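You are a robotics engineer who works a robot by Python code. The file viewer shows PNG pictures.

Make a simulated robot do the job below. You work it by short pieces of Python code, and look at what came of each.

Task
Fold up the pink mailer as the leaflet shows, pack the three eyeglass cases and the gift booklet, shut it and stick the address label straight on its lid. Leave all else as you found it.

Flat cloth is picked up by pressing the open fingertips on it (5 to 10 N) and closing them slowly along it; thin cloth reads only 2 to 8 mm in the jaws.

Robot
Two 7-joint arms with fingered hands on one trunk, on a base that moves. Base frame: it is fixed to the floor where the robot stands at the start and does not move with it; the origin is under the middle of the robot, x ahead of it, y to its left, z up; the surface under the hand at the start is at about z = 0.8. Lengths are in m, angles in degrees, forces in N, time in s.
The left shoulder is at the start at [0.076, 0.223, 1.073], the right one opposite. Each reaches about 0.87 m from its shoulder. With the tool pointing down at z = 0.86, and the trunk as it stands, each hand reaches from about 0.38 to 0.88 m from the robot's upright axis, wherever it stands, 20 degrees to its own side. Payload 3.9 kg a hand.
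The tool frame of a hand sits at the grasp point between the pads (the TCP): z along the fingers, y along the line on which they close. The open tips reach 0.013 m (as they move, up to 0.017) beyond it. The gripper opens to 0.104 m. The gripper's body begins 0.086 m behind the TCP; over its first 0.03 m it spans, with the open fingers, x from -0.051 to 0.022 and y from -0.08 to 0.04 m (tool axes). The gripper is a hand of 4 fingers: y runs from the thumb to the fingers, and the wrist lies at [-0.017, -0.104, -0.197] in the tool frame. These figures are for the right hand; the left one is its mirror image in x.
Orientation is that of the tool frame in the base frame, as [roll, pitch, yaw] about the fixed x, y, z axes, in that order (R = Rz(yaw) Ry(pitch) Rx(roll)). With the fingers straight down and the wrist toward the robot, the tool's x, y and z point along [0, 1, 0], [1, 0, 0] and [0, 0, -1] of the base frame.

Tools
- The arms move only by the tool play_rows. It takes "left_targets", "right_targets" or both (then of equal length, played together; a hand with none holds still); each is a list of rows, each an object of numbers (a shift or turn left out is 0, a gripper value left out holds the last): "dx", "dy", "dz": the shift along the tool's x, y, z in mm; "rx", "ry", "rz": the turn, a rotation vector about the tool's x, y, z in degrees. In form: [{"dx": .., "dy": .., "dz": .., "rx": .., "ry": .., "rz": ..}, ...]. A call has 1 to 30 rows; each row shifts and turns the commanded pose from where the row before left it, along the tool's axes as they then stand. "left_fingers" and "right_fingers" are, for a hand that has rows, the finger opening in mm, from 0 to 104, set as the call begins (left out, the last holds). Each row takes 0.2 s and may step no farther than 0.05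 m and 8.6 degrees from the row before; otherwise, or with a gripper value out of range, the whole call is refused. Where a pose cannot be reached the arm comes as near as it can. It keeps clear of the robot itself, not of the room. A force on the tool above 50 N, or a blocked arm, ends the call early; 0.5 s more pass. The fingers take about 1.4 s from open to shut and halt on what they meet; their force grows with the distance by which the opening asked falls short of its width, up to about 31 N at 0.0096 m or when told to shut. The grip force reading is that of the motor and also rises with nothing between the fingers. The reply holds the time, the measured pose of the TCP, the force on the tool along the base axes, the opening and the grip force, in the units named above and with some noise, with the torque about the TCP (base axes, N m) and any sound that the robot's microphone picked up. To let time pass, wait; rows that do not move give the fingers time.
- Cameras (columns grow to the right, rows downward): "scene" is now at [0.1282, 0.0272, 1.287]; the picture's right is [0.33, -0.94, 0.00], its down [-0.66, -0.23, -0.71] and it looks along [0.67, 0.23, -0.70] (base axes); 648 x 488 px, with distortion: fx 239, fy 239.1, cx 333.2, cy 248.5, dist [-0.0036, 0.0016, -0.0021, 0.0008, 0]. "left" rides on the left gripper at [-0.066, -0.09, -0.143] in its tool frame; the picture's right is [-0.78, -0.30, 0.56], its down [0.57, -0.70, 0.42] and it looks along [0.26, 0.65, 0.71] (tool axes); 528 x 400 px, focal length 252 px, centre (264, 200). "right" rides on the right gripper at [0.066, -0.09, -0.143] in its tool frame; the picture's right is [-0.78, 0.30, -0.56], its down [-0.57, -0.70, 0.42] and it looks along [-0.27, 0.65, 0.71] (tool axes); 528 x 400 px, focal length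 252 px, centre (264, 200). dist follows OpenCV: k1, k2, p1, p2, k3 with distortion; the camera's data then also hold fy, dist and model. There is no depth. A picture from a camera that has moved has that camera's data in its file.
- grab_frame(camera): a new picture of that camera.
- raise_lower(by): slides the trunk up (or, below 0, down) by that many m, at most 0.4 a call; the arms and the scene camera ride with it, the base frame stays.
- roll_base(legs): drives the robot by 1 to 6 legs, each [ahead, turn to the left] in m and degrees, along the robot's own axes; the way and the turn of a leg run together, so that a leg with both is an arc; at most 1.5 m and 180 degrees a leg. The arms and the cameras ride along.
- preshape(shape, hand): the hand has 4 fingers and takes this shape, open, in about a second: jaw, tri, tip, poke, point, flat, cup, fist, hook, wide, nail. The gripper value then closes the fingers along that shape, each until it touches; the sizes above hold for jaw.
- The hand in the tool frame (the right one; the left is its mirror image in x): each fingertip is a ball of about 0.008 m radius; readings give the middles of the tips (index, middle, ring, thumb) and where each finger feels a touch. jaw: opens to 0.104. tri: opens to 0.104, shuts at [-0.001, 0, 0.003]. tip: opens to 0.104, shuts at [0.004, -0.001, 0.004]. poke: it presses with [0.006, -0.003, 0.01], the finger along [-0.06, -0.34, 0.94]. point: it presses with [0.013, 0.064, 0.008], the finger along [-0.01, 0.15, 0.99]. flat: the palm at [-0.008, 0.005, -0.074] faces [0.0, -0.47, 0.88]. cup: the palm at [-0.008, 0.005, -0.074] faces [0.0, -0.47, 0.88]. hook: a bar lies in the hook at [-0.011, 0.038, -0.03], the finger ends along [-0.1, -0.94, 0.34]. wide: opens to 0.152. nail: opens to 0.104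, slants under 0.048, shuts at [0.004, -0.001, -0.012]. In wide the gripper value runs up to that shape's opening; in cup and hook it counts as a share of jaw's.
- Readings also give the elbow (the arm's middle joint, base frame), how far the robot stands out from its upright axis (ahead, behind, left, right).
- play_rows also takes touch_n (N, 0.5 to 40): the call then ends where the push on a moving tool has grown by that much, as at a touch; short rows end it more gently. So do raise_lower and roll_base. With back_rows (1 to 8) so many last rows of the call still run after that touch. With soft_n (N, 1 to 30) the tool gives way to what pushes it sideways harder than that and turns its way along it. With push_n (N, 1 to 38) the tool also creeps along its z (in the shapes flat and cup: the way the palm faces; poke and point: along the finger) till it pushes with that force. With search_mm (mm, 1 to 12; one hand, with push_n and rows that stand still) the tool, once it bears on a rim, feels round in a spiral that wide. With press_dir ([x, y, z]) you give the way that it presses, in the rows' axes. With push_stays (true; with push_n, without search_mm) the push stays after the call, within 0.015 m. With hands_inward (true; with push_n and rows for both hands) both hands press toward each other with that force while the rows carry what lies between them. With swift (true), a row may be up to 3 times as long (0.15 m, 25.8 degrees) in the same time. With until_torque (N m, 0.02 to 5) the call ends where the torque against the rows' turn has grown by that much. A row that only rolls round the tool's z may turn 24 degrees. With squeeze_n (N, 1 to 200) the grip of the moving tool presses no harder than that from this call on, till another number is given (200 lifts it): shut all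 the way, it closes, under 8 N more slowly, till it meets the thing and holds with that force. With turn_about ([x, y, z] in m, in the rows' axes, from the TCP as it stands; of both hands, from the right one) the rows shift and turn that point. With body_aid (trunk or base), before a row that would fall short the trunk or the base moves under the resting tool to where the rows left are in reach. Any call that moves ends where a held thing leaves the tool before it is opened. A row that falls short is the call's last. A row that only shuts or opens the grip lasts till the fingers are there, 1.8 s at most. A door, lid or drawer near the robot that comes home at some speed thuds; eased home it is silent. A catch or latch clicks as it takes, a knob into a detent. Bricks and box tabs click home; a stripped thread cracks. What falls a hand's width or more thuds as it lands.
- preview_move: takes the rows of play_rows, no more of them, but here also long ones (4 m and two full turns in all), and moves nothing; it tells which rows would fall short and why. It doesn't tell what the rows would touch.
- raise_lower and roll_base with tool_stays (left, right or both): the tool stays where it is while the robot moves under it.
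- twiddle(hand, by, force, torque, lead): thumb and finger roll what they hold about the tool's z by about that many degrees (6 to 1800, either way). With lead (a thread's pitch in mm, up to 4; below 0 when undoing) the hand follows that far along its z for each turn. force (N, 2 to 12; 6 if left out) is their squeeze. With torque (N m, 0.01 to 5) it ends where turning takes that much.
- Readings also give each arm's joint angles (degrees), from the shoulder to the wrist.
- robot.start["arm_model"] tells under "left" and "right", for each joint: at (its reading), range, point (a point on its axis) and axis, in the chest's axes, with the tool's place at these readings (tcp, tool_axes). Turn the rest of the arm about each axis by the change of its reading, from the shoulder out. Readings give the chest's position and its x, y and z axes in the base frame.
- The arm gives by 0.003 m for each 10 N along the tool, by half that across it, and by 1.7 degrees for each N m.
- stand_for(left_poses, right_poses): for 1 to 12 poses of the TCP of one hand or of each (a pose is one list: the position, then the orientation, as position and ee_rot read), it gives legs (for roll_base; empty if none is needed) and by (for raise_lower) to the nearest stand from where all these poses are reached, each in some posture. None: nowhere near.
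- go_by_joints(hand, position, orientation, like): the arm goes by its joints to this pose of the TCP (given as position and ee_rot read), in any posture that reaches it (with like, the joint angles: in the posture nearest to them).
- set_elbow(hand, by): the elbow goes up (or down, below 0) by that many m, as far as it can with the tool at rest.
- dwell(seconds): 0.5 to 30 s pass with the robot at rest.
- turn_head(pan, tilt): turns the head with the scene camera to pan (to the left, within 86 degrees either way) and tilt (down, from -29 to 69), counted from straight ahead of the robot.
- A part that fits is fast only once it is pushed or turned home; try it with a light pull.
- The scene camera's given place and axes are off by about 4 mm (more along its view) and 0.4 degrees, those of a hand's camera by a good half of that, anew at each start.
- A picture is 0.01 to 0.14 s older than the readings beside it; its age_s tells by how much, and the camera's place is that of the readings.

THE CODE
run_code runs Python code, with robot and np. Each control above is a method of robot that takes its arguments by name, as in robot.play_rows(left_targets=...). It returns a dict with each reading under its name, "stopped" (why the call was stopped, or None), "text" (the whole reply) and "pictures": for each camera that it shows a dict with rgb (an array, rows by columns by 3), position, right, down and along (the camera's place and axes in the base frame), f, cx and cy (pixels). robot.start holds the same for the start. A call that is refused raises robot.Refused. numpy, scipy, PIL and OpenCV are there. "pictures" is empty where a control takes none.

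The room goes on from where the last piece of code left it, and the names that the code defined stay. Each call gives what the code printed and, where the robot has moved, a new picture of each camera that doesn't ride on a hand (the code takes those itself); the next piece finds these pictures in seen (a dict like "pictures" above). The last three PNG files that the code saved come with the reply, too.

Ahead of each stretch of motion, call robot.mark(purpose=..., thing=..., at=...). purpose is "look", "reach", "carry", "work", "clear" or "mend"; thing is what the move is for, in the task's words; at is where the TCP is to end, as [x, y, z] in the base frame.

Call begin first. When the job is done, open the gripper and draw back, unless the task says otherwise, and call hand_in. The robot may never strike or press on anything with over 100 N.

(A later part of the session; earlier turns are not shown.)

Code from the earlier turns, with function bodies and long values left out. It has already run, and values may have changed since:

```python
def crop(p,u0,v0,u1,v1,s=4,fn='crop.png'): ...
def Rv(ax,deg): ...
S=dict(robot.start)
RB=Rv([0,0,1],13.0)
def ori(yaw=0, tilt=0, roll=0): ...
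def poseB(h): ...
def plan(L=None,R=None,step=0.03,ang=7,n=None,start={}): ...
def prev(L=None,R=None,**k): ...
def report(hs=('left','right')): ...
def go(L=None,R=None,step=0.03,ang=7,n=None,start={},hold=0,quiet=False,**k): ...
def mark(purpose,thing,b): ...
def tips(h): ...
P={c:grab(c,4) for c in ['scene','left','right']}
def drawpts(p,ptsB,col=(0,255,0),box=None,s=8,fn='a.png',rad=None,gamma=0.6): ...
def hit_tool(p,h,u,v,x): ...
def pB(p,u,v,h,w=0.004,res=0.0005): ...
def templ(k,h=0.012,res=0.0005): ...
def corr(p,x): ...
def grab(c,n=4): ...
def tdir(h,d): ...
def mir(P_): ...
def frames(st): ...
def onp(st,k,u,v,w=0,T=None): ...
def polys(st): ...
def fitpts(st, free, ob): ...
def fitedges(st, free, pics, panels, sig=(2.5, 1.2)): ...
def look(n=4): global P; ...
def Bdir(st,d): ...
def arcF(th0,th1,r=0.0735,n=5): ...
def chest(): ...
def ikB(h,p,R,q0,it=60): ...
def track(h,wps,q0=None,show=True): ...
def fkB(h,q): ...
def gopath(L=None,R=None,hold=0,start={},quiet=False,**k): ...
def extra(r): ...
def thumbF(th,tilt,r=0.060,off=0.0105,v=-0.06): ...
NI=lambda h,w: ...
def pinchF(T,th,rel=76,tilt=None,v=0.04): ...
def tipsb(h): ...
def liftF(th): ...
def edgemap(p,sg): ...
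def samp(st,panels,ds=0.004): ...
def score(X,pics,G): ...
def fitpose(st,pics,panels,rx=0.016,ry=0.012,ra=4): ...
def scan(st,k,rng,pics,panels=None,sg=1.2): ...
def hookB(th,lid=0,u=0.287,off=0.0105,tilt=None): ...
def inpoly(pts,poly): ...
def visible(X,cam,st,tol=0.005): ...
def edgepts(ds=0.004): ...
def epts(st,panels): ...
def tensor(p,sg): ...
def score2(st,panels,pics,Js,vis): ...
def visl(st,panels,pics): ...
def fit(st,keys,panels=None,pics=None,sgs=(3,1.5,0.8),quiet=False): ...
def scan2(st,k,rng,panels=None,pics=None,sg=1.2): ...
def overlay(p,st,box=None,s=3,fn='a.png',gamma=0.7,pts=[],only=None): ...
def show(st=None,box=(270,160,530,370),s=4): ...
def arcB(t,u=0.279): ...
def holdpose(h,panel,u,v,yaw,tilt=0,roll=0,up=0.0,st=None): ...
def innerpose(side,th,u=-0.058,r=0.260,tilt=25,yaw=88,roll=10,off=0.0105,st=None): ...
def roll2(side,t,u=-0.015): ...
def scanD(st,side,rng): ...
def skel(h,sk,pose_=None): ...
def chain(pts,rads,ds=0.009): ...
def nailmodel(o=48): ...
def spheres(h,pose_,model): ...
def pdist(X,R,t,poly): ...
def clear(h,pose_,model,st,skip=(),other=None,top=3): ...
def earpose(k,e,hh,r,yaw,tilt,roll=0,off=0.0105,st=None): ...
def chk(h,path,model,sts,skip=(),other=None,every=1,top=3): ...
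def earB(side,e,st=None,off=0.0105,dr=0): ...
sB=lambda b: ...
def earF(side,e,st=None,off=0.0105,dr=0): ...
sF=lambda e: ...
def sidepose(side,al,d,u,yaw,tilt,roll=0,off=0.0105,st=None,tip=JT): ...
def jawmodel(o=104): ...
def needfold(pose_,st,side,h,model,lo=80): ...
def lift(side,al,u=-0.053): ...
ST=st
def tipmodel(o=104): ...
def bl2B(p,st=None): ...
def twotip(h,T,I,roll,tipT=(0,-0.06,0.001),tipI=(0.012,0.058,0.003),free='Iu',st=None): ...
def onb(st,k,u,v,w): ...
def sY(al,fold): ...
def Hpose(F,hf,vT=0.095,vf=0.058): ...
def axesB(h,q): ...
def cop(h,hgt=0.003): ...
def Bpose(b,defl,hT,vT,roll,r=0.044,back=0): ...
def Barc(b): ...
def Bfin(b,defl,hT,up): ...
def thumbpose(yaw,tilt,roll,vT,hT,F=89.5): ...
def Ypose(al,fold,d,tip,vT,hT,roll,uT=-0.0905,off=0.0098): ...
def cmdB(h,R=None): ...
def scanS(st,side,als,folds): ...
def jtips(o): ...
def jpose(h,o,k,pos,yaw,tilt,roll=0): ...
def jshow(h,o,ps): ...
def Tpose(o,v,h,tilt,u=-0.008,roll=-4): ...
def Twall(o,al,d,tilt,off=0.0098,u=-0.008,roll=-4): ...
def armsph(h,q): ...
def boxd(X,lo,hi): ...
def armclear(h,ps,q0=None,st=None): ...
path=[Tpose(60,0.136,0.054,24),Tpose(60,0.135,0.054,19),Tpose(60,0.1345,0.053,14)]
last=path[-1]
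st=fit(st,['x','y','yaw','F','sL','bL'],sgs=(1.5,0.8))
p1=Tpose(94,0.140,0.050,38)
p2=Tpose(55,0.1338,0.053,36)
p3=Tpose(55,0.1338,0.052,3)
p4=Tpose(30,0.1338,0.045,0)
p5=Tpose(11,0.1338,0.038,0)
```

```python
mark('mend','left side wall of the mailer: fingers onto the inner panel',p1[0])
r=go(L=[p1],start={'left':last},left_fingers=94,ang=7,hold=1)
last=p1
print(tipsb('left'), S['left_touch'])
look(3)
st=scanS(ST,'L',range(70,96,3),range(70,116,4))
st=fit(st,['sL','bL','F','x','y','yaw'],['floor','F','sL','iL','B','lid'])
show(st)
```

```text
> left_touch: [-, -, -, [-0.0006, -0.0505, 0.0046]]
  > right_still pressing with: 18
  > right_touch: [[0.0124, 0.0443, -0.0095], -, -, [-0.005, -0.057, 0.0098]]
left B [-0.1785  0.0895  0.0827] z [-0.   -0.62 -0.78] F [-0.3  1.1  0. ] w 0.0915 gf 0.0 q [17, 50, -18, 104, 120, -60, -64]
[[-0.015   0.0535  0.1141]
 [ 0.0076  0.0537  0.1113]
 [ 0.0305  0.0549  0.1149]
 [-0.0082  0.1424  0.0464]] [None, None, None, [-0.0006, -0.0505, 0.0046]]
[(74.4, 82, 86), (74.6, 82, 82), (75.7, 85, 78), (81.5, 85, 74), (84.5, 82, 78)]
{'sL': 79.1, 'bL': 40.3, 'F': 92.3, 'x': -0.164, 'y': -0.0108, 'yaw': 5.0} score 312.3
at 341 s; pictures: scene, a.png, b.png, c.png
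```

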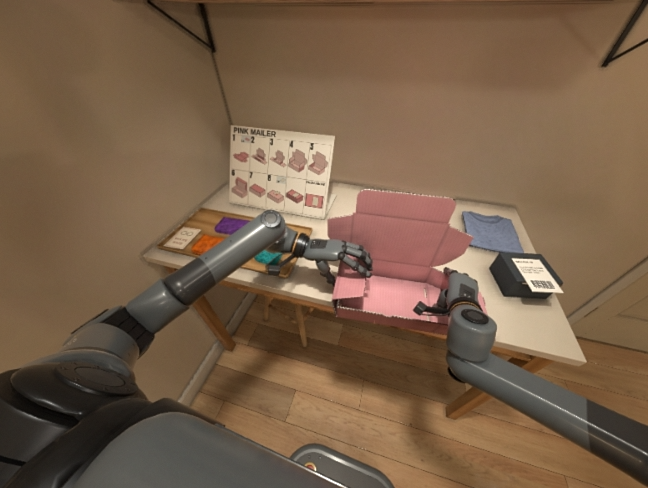

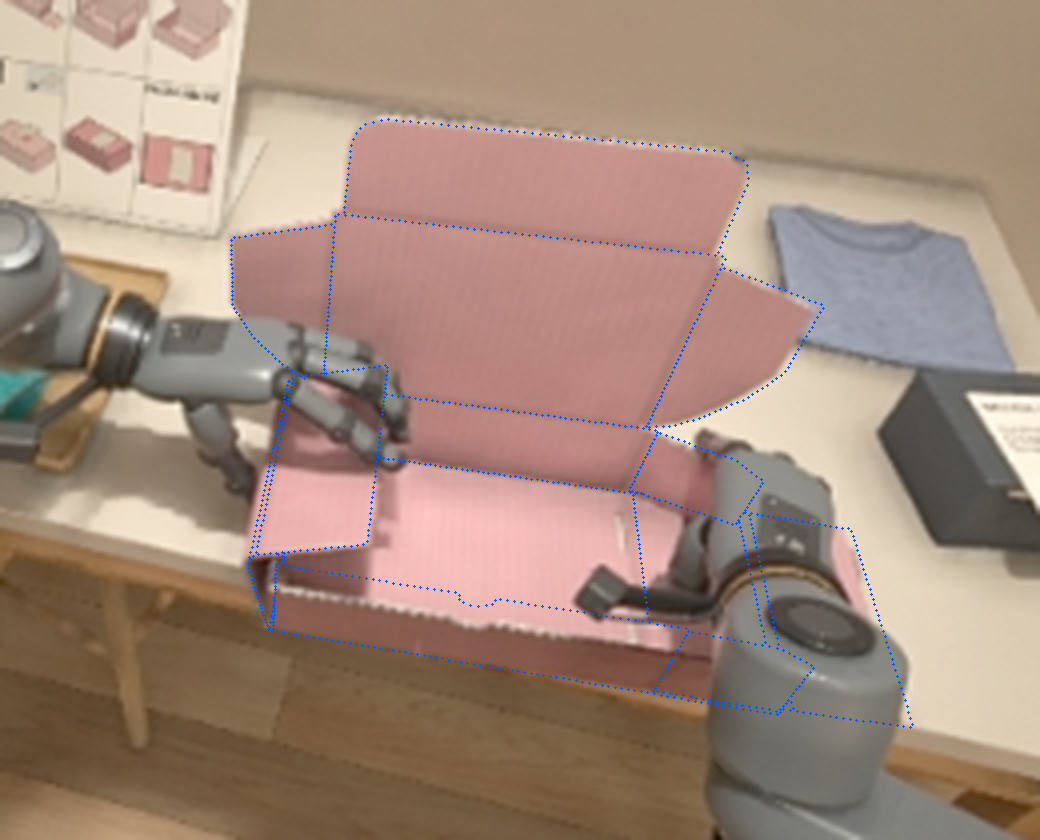

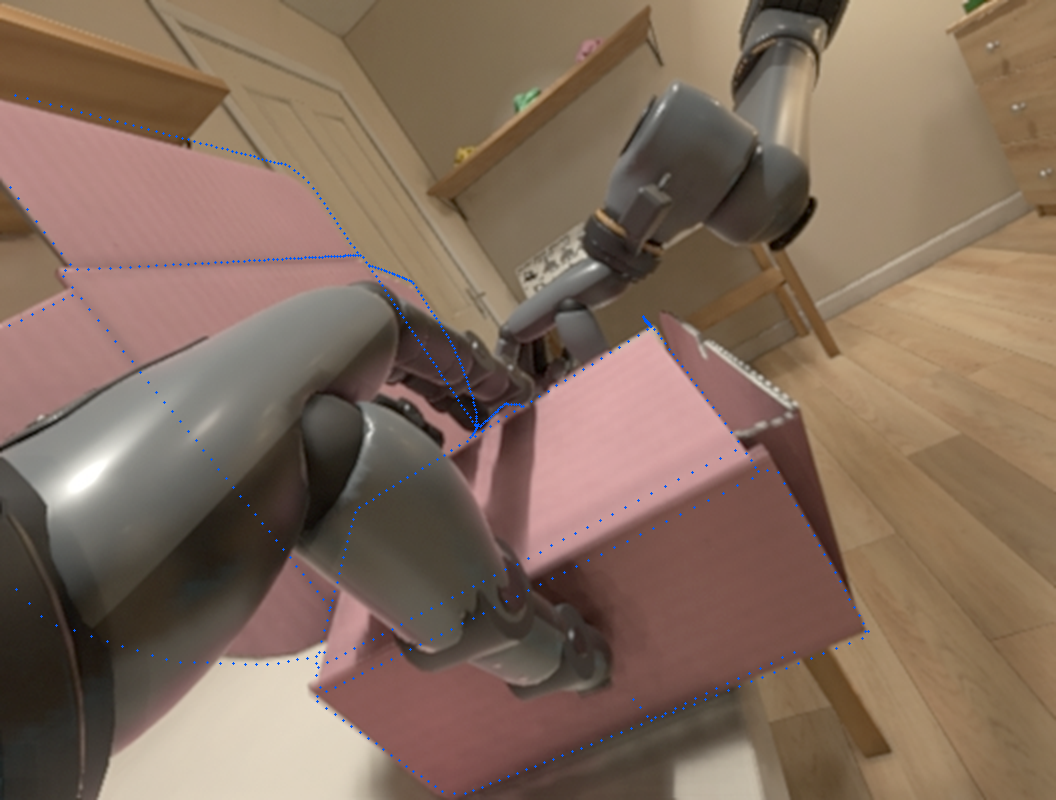

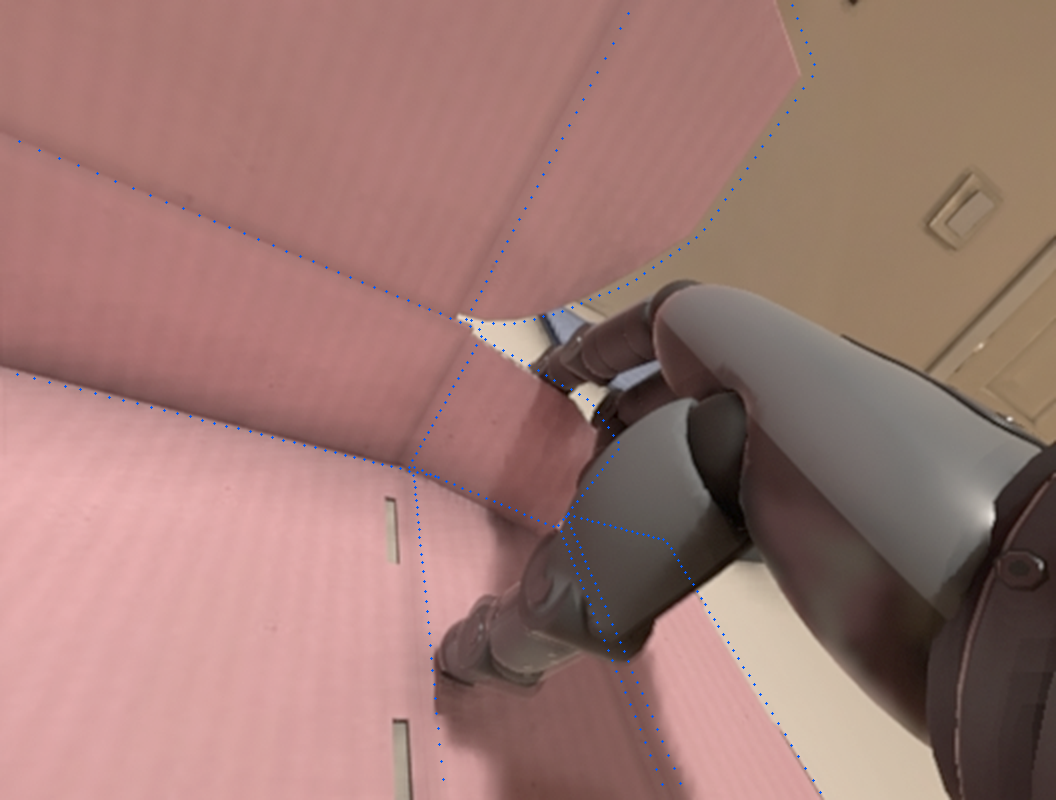

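```python
ST['y']=-0.0095
pA=Tpose(92,0.1335,0.054,42)
mark('work','left side wall of the mailer: roll the inner panel in',p3[0])
r=go(L=[pA],start={'left':last}); last=pA
print(tipsb('left'), S['left_fingertips'])
pB=Tpose(58,0.1335,0.054,39)
r=go(L=[pB],start={'left':last},left_fingers=54,n=2,hold=1); last=pB
print(tipsb('left'), S['left_fingertips'])
look(3)
st=scanS({**ST,'F':76},'L',range(74,98,3),range(66,106,4))
st['F']=scan2(st,'F',np.arange(60,96,1.0))
show(st)
```

```text
> left_touch: [-, -, -, [-0.0001, -0.0481, 0.0077]]
  > right_still pressing with: 18
  > right_touch: [[0.012, 0.0441, -0.0089], -, -, [-0.005, -0.0577, 0.0097]]
left B [-0.1796  0.0839  0.0886] z [ 0.01 -0.67 -0.74] F [-0.5  2.2 -0.8] w 0.0901 gf 0.1 q [16, 49, -17, 103, 123, -59, -67]
[[-0.0168  0.0516  0.1211]
 [ 0.0065  0.0513  0.1201]
 [ 0.0294  0.053   0.1236]
 [-0.0095  0.1341  0.0517]] [[-0.0121, 0.053, 0.0049], [0.0112, 0.0537, 0.0046], [0.0338, 0.0559, -0.0003], [0.0003, -0.0542, 0.0011]]
  > left_touch: [[-0.0089, 0.0283, 0.01], -, -, [-0.0006, -0.0281, 0.0083]]
  > right_still pressing with: 18
  > right_touch: [[0.0117, 0.045, -0.0076], -, -, [-0.006, -0.0567, 0.0101]]
left B [-0.1808  0.0972  0.0757] z [-0.   -0.63 -0.78] F [-2.1  7.3  0.2] w 0.058 gf 18.0 q [16, 50, -18, 103, 122, -60, -66]
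[[-0.0157  0.0815  0.0923]
 [ 0.0056  0.076   0.0962]
 [ 0.0278  0.0761  0.0982]
 [-0.0086  0.1308  0.0527]] [[-0.0099, 0.0304, 0.0041], [0.0111, 0.0381, 0.0032], [0.0331, 0.0403, 0.0002], [0.0001, -0.0324, 0.0035]]
[(59.6, 92, 86), (60.8, 89, 90), (61.3, 89, 98), (63.9, 89, 94), (64.4, 89, 86)]
F [(86.0, 88.8), (61.0, 44.5), (73.0, 14.6)]
at 347 s; pictures: scene, a.png, b.png, c.png
```

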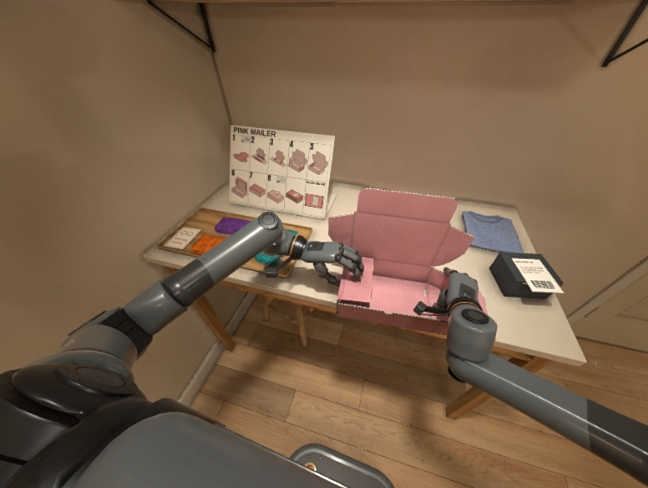

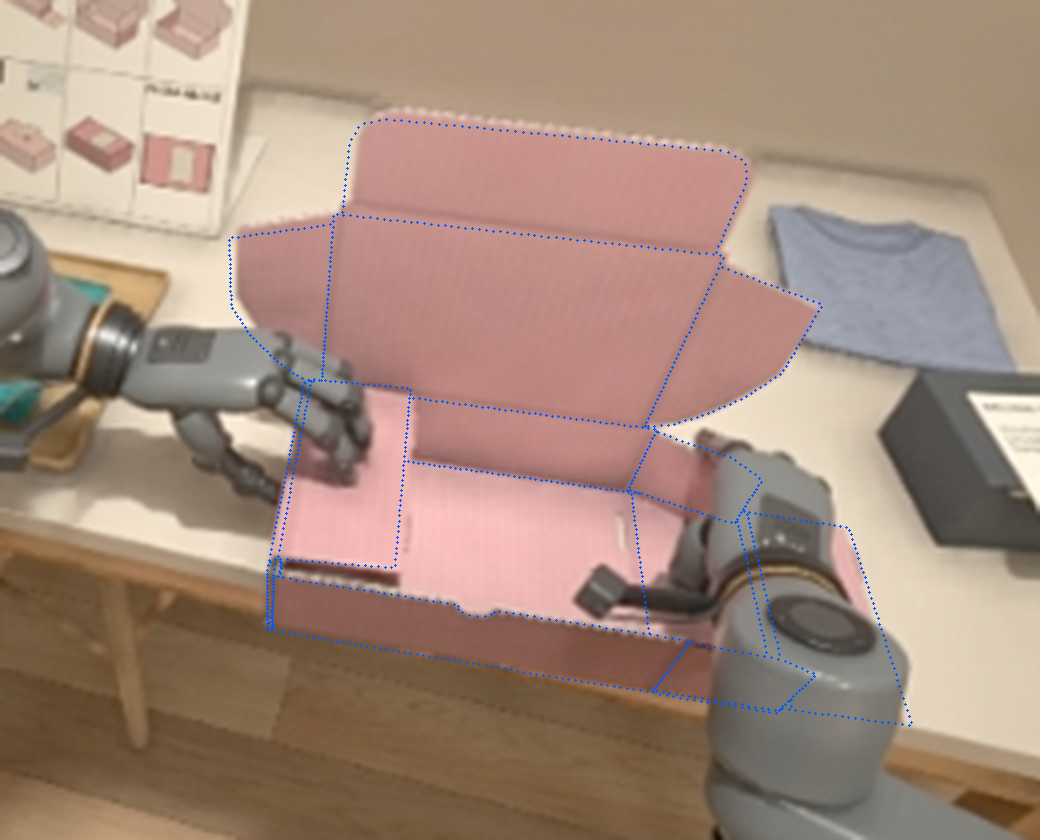

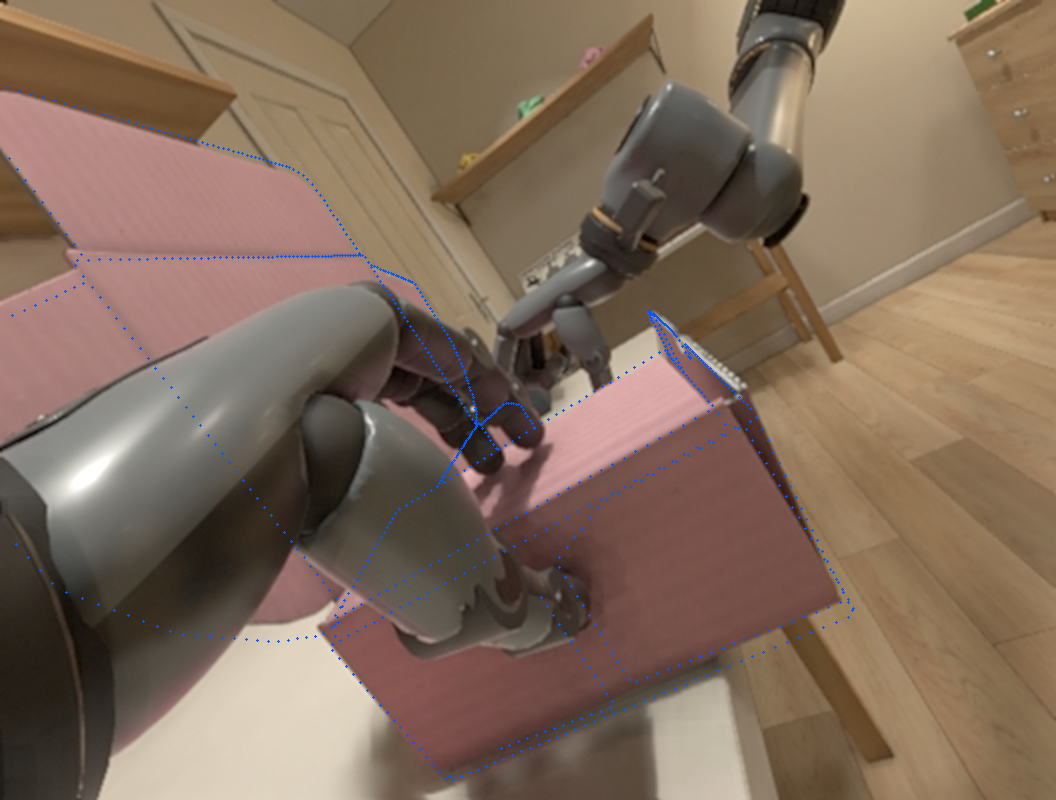

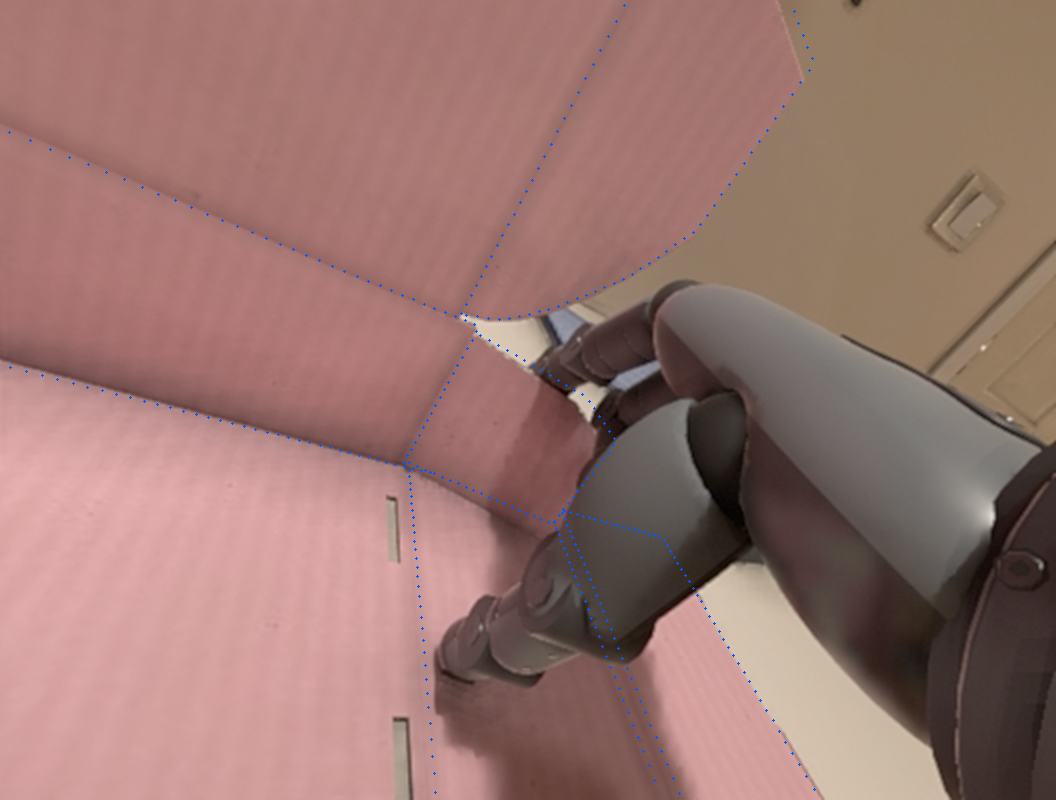

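```python
st=fit({**st,'sL':90},['x','y','yaw','B','F'],['floor','F','B','lid','tuck','wR','wL','sL'])
ST.update(st)
print(tipsb('left'))
Tt=np.array(S['left_fingertips'][3])
def Tp(tip,v,h,tilt,u=-0.008,roll=-4,yaw=-90):
    R=ori(ST['yaw']+yaw,tilt,roll); return bl2B((u,v,h))-R@np.asarray(tip),R
v0=tipsb('left')[3][1]
path=[Tp(Tt,v0,0.054-0.002*k/5,t) for k,t in enumerate([32,25,18,11,4])]
r=gopath(L=path,start={'left':last},hold=1); last=path[-1]
print(tipsb('left'), S['left_fingertips'])
look(3)
st=scanS(ST,'L',range(82,98,2),range(96,150,4))
st['F']=scan2(st,'F',np.arange(60,96,1.0))
show(st)
```

```text
{'x': -0.1636, 'y': -0.0116, 'yaw': 5.0, 'B': 91.8, 'F': 85.4} score 502.0
[[-0.0163  0.0836  0.0923]
 [ 0.0051  0.0782  0.0962]
 [ 0.0273  0.0784  0.0982]
 [-0.0093  0.1329  0.0527]]
  > left_touch: [-, [0.0152, 0.0294, 0.0115], [0.0361, 0.024, 0.0081], [0.0002, -0.0291, 0.0033]]
  > right_still pressing with: 18
  > right_touch: [[0.0119, 0.0449, -0.0103], -, -, [-0.0048, -0.0558, 0.0107]]
left B [-0.1806  0.0857  0.0627] z [-0.04 -0.08 -1.  ] F [ 1.   1.1 12.4] w 0.0504 gf 0.0 q [36, 57, -39, 112, 92, -64, -35]
[[-0.0193  0.0681  0.0621]
 [ 0.002   0.0684  0.0621]
 [ 0.0235  0.073   0.0638]
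 [-0.0083  0.1352  0.0567]] [[-0.0107, 0.0302, 0.0036], [0.0106, 0.0299, 0.0025], [0.032, 0.0255, -0.0007], [0.0004, -0.0371, 0.003]]
[(62.7, 88, 112), (66.2, 88, 108), (67.2, 88, 96), (67.4, 88, 104), (68.5, 88, 100)]
F [(93.0, 86.8), (61.0, 51.3), (77.0, 22.1)]
at 355 s; pictures: scene, a.png, b.png, c.png
```

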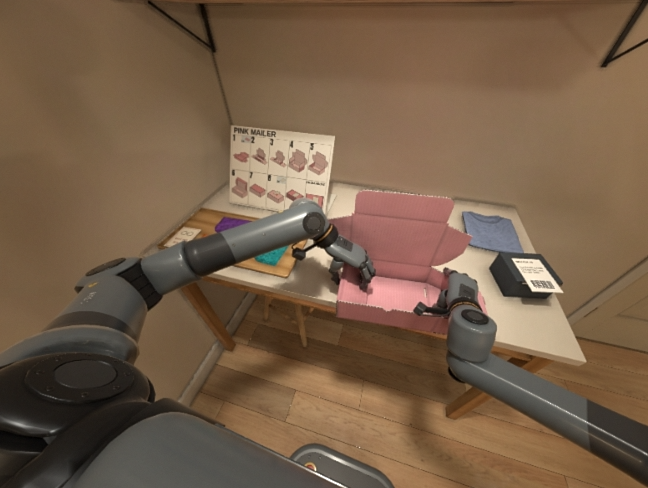

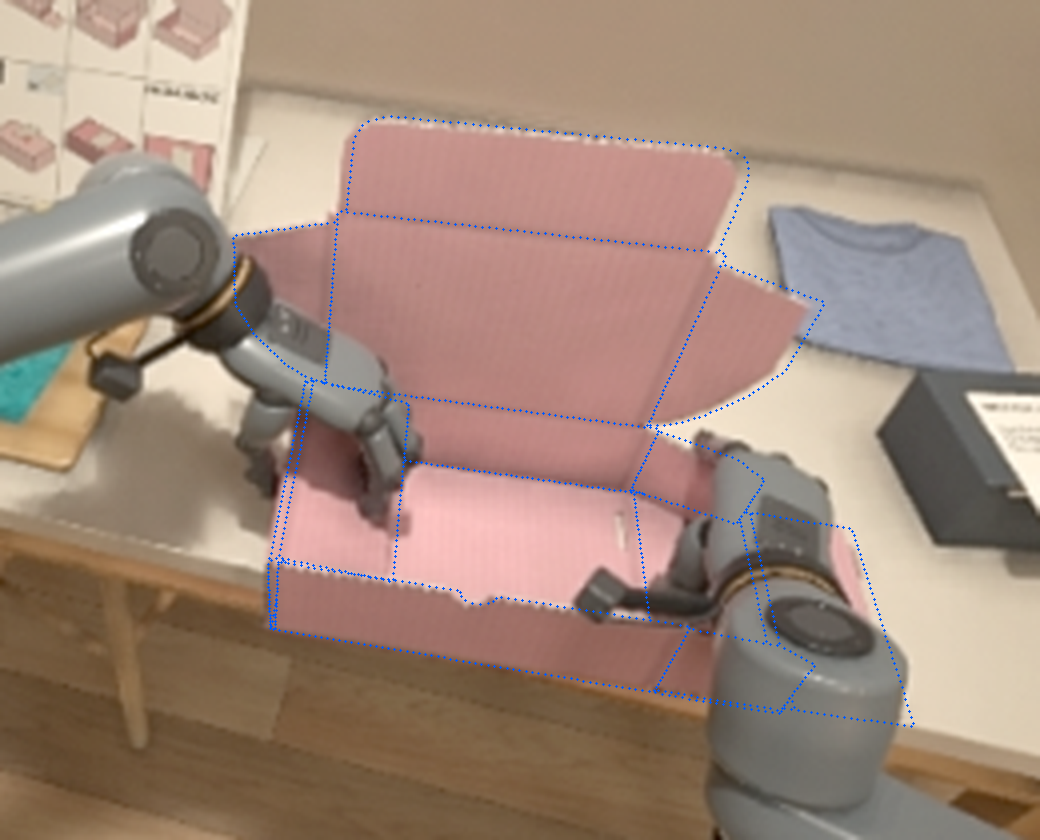

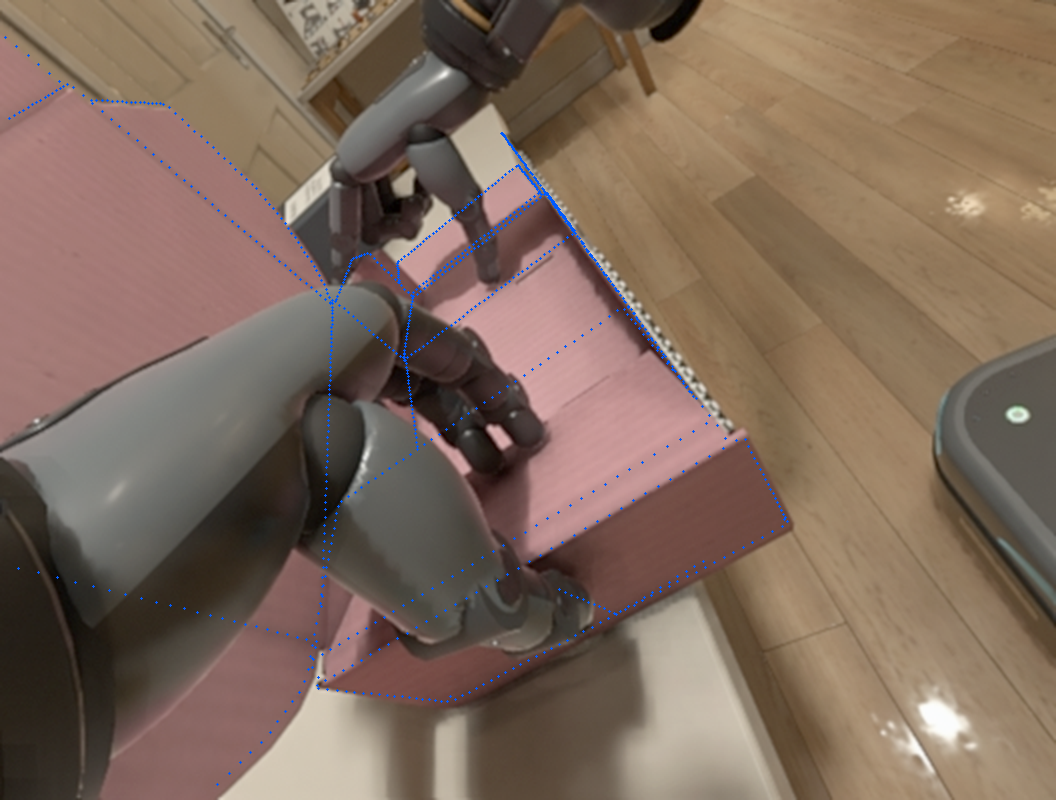

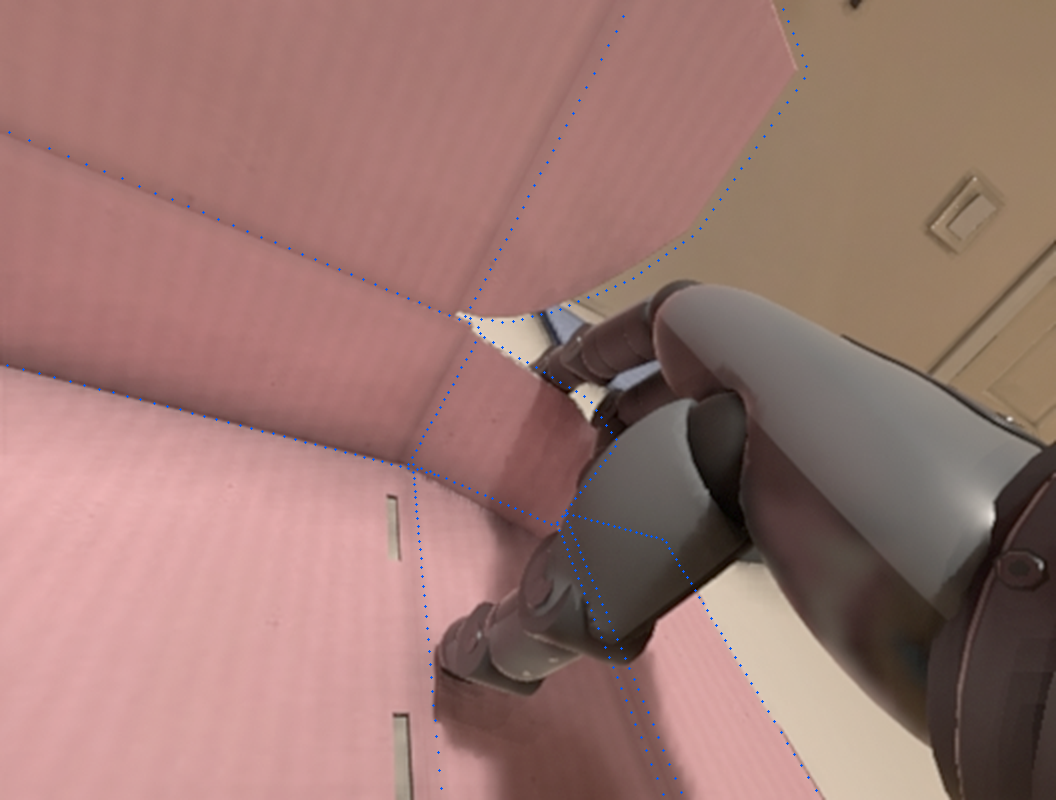

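```python
print(S['left_force'],S.get('left_mean force'),S['left_moment'],cop('left',0.06))
st2={**ST,'sL':88,'bL':60,'iL':55,'F':92}
st2=fit(st2,['x','y','yaw','B','F','sL','iL'],['floor','F','B','lid','tuck','wR','wL','sL','iL'])
show(st2)
crop(P['left'],120,120,420,380,4,'b.png')
crop(P['scene'],325,240,405,325,12,'c.png')
```

```text
[0.7, 1.3, 12.4] [-1.77, 5.5, 0.32] [-0.23, -0.44, 0.02] (array([0.019 , 0.0699, 0.06  ]), array([-0.1507,  0.0597,  0.06  ]))
{'x': -0.1643, 'y': -0.0084, 'yaw': 5.3, 'B': 92.4, 'F': 93.5, 'sL': 89.9, 'iL': 55.5} score 579.0
at 355 s; pictures: a.png, b.png, c.png
```

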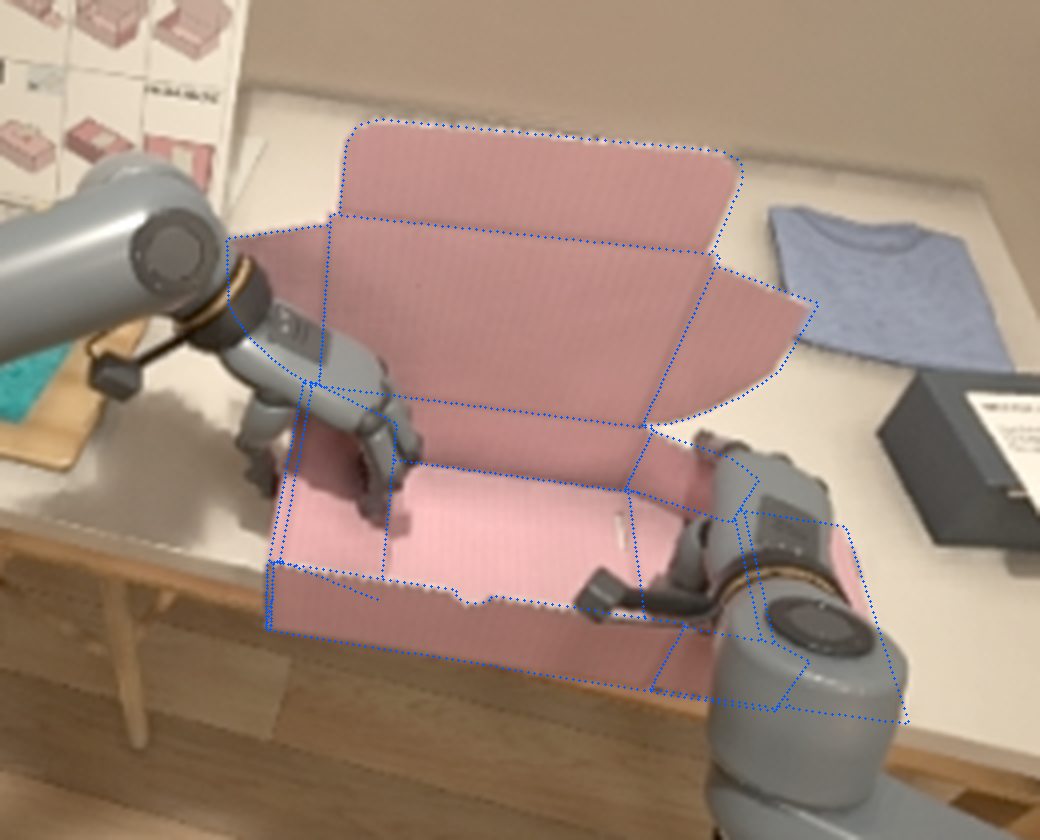

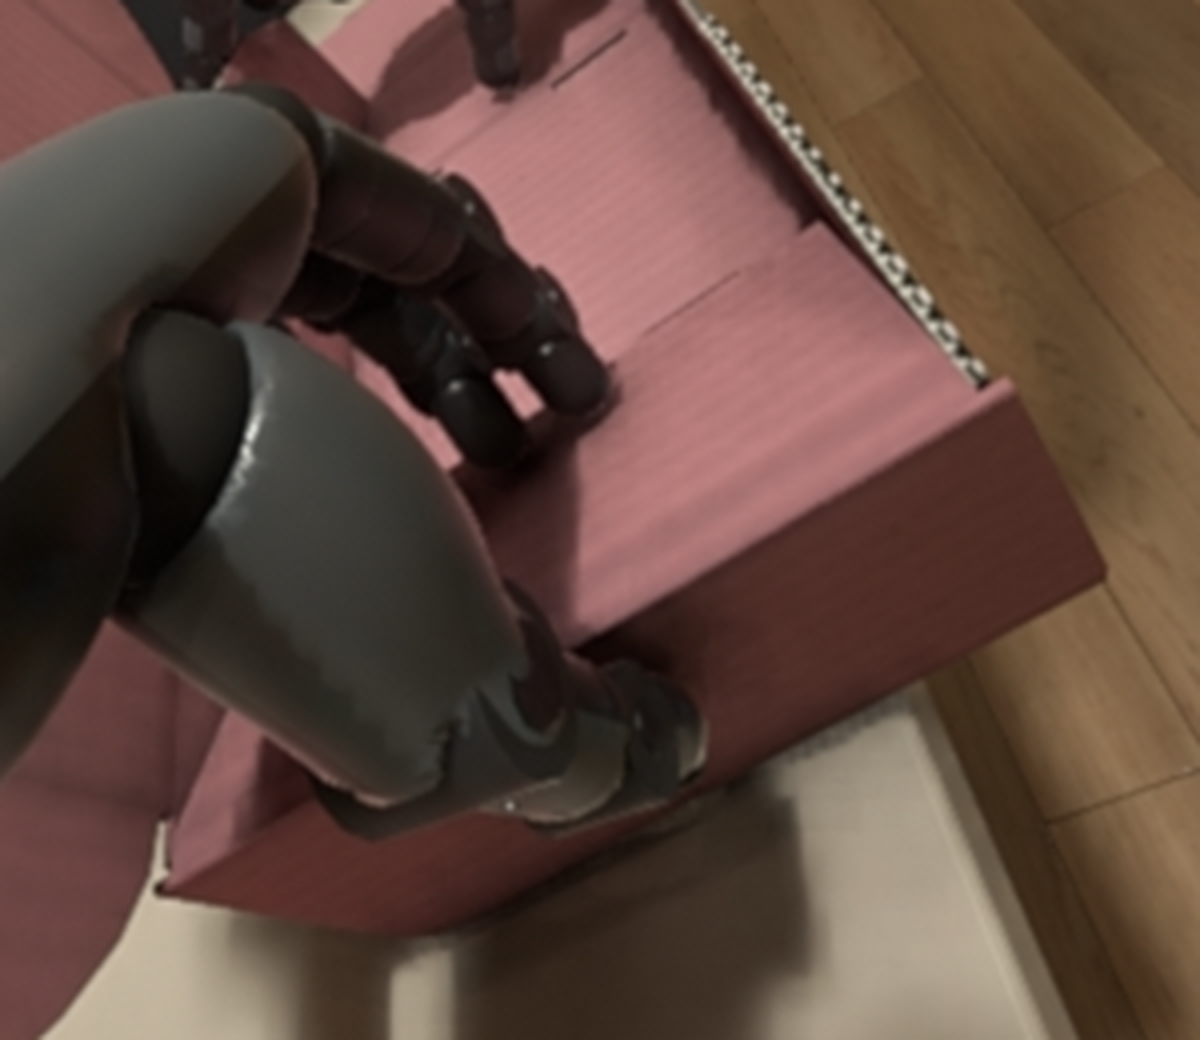

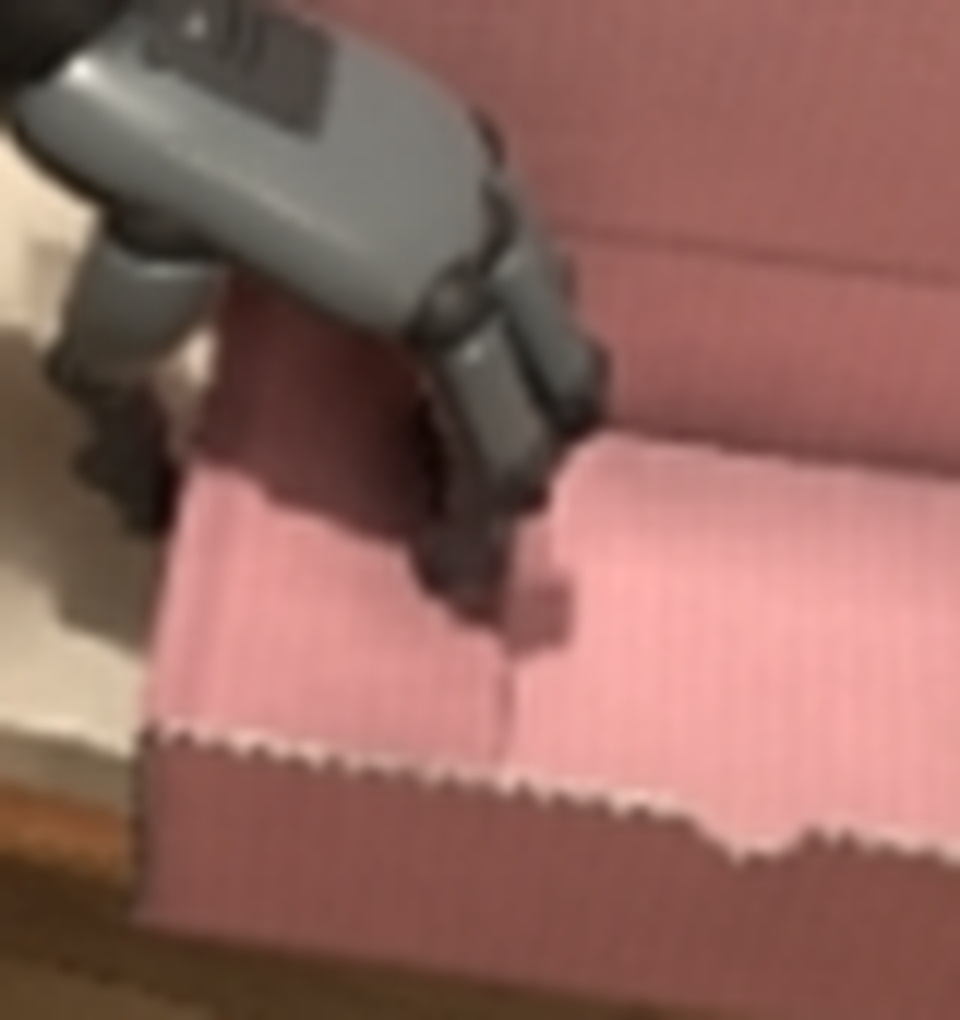

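```python
ST.update(st2)
Tt=np.array(S['left_fingertips'][3]); print(tipsb('left'))
pl,Rl=last
tc=Rv([0,0,1],-ST['yaw'])@(pl+Rl@Tt-[ST['x'],ST['y'],0]); print('cmd thumb',tc)
path=[Tp(Tt,tc[1]+0.0005*k,tc[2]-0.0015*(k+1),t) for k,t in enumerate([2,0,-2,-4])]
r=gopath(L=path,start={'left':last},hold=2,touch_n=14); last=path[-1]
print(tipsb('left'), S['left_fingertips'])
look(3)
st=fit({**ST,'iL':62,'bL':62},['x','y','yaw','B','F','sL','iL'],['floor','F','B','lid','tuck','wR','wL','sL','iL'])
show(st)
```

```text
[[-0.0185  0.065   0.0621]
 [ 0.0028  0.0652  0.0621]
 [ 0.0244  0.0696  0.0638]
 [-0.007   0.132   0.0567]]
cmd thumb [-0.00641936  0.13440574  0.05254958]
  > left_mean force: [0.66, -0.34, 2.57]
  > left_touch: [-, -, [0.0362, 0.0265, 0.0088], [0.0006, -0.0268, 0.0029]]
  > right_mean force: [-1.59, -1.85, 18.77]
  > right_still pressing with: 18
  > right_touch: [[0.0119, 0.0444, -0.0101], -, -, [-0.0051, -0.0559, 0.0102]]
left B [-0.183   0.0875  0.0472] z [-0.08  0.06 -1.  ] F [ 1.  -0.4  2.3] w 0.0486 gf 0.6 q [40, 55, -44, 110, 87, -68, -30]
[[-0.0207  0.0674  0.0424]
 [ 0.0008  0.0657  0.0403]
 [ 0.0213  0.0706  0.0423]
 [-0.01    0.1333  0.0473]] [[-0.0107, 0.0302, 0.0036], [0.0109, 0.0319, 0.004], [0.0312, 0.0268, 0.0009], [-0.0003, -0.036, 0.0023]]
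{'x': -0.1637, 'y': -0.0077, 'yaw': 5.1, 'B': 92.4, 'F': 92.0, 'sL': 90.2, 'iL': 61.9} score 527.1
at 362 s; pictures: scene, a.png, b.png, c.png
```

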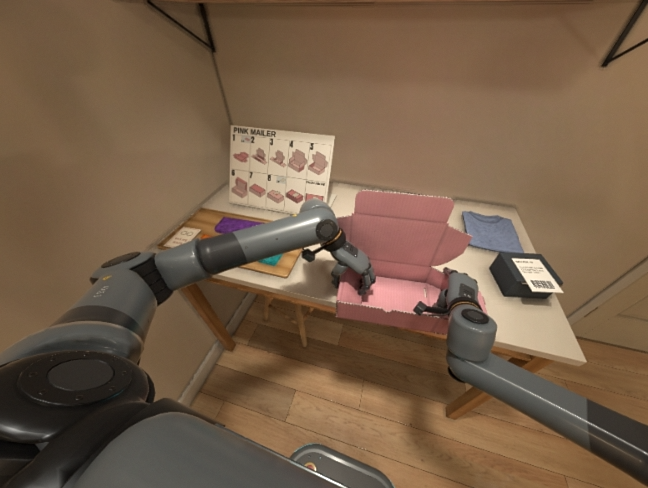

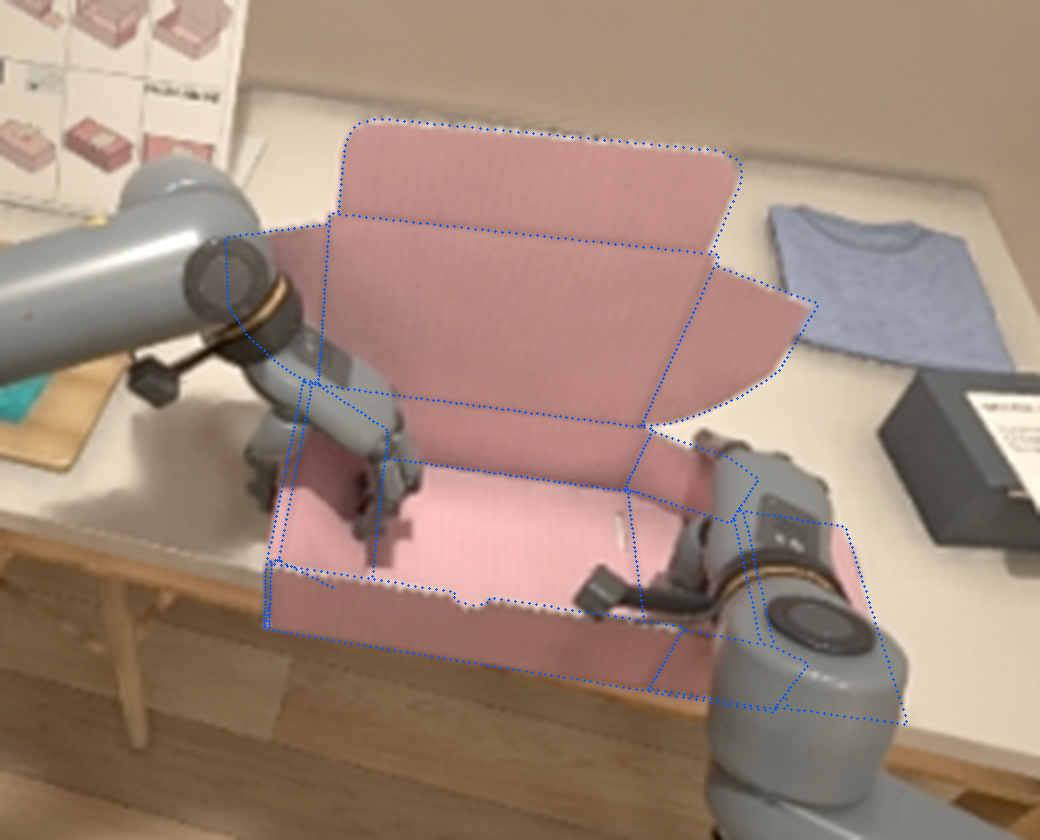

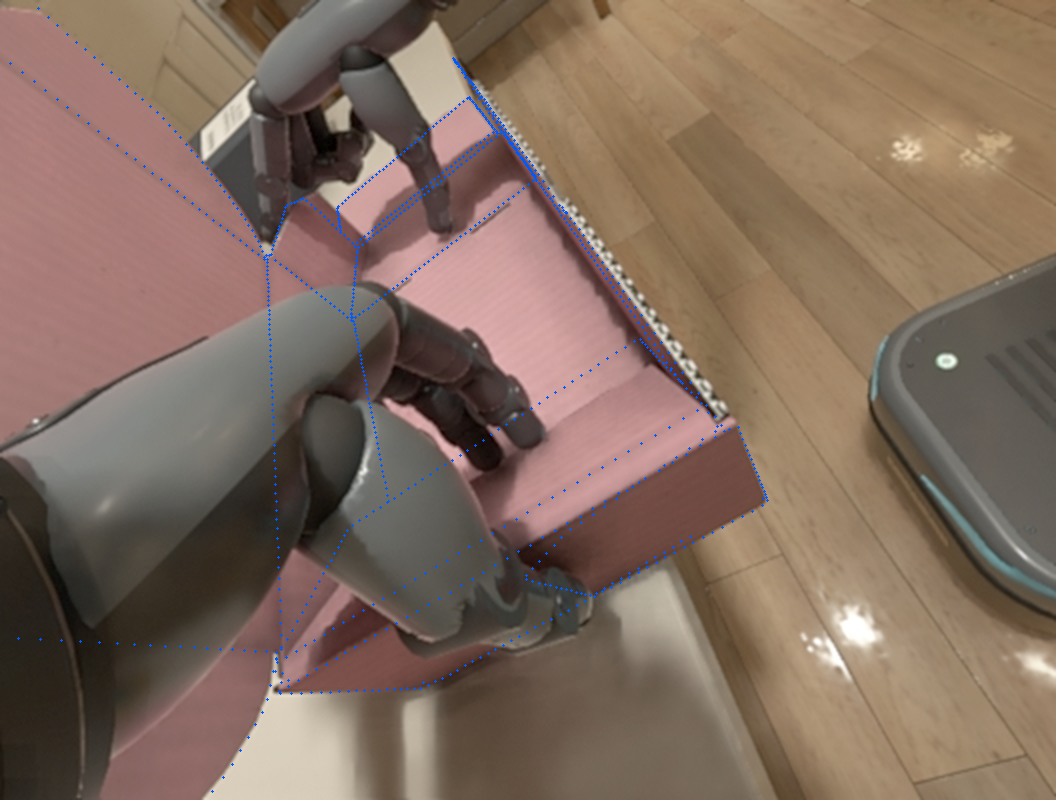

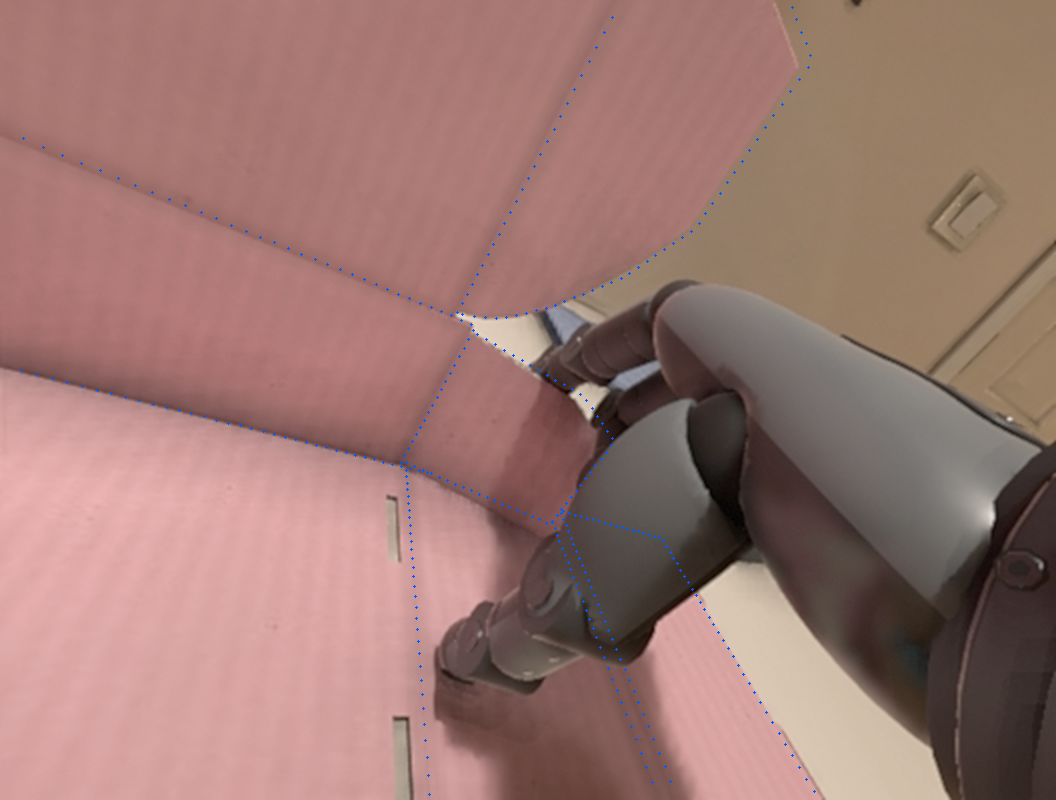

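```python
ST.update(st)
p4=Tpose(30,0.1338,0.042,-2)
p5=Tpose(11,0.1338,0.036,0)
r=go(L=[p4],start={'left':last},left_fingers=30,n=1); last=p4
print(tipsb('left'), S['left_fingertips'])
r=go(L=[p5],start={'left':last},left_fingers=0,n=1,hold=3); last=p5
print(tipsb('left'), S['left_fingertips'])
look(3)
st=fit({**ST,'iL':90,'bL':90},['x','y','yaw','B','F','sL'],['floor','F','B','lid','tuck','wR','wL','sL','iL'])
show(st)
```

```text
STOPPED stopped in row 1 (left hand): the held thing left the tool; the commanded pose is now the measured one
  > left_touch: [[-0.0084, 0.0198, 0.0076], [0.0143, 0.0235, 0.0121], -, [0.0002, -0.0165, 0.0018]]
  > right_still pressing with: 18
  > right_touch: [[0.0126, 0.0442, -0.011], -, -, [-0.005, -0.0553, 0.0102]]
  > stopped in row 1 (left hand): the held thing left the tool; the commanded pose is now the measured one
left B [-0.1833  0.0967  0.0418] z [-0.08  0.03 -1.  ] F [-0.5 -2.6  0.5] w 0.0374 gf 4.8 q [38, 57, -43, 110, 89, -67, -32]
[[-0.0192  0.0807  0.0375]
 [ 0.0004  0.079   0.0356]
 [ 0.022   0.0778  0.0382]
 [-0.0106  0.1301  0.0411]] [[-0.0087, 0.0252, 0.0041], [0.011, 0.0269, 0.0045], [0.0324, 0.028, 0.0002], [-0.0003, -0.0244, 0.0016]]
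  > left_mean force: [1.63, -4.0, 0.19]
  > left_touch: [[-0.0077, 0.015, 0.0061], [0.0108, 0.0142, 0.0068], -, [0.0006, -0.0104, 0.0014]]
  > right_mean force: [-1.25, -1.07, 18.71]
  > right_still pressing with: 18
  > right_touch: [[0.0127, 0.0441, -0.0106], -, -, [-0.0047, -0.0566, 0.01]]
left B [-0.1844  0.1057  0.0367] z [-0.07 -0.01 -1.  ] F [ 1.7 -3.9  0.8] w 0.0245 gf 14.4 q [35, 58, -41, 110, 91, -65, -36]
[[-0.02    0.0944  0.0331]
 [ 0.0007  0.0938  0.0318]
 [ 0.0206  0.0933  0.0353]
 [-0.0111  0.1304  0.0358]] [[-0.0092, 0.0203, 0.0043], [0.0115, 0.0209, 0.0042], [0.0311, 0.0214, -0.0007], [-0.0005, -0.0157, 0.0009]]
{'x': -0.1647, 'y': -0.0062, 'yaw': 4.9, 'B': 92.3, 'F': 89.0, 'sL': 89.7} score 514.5
at 371 s; pictures: scene, a.png, b.png, c.png
```

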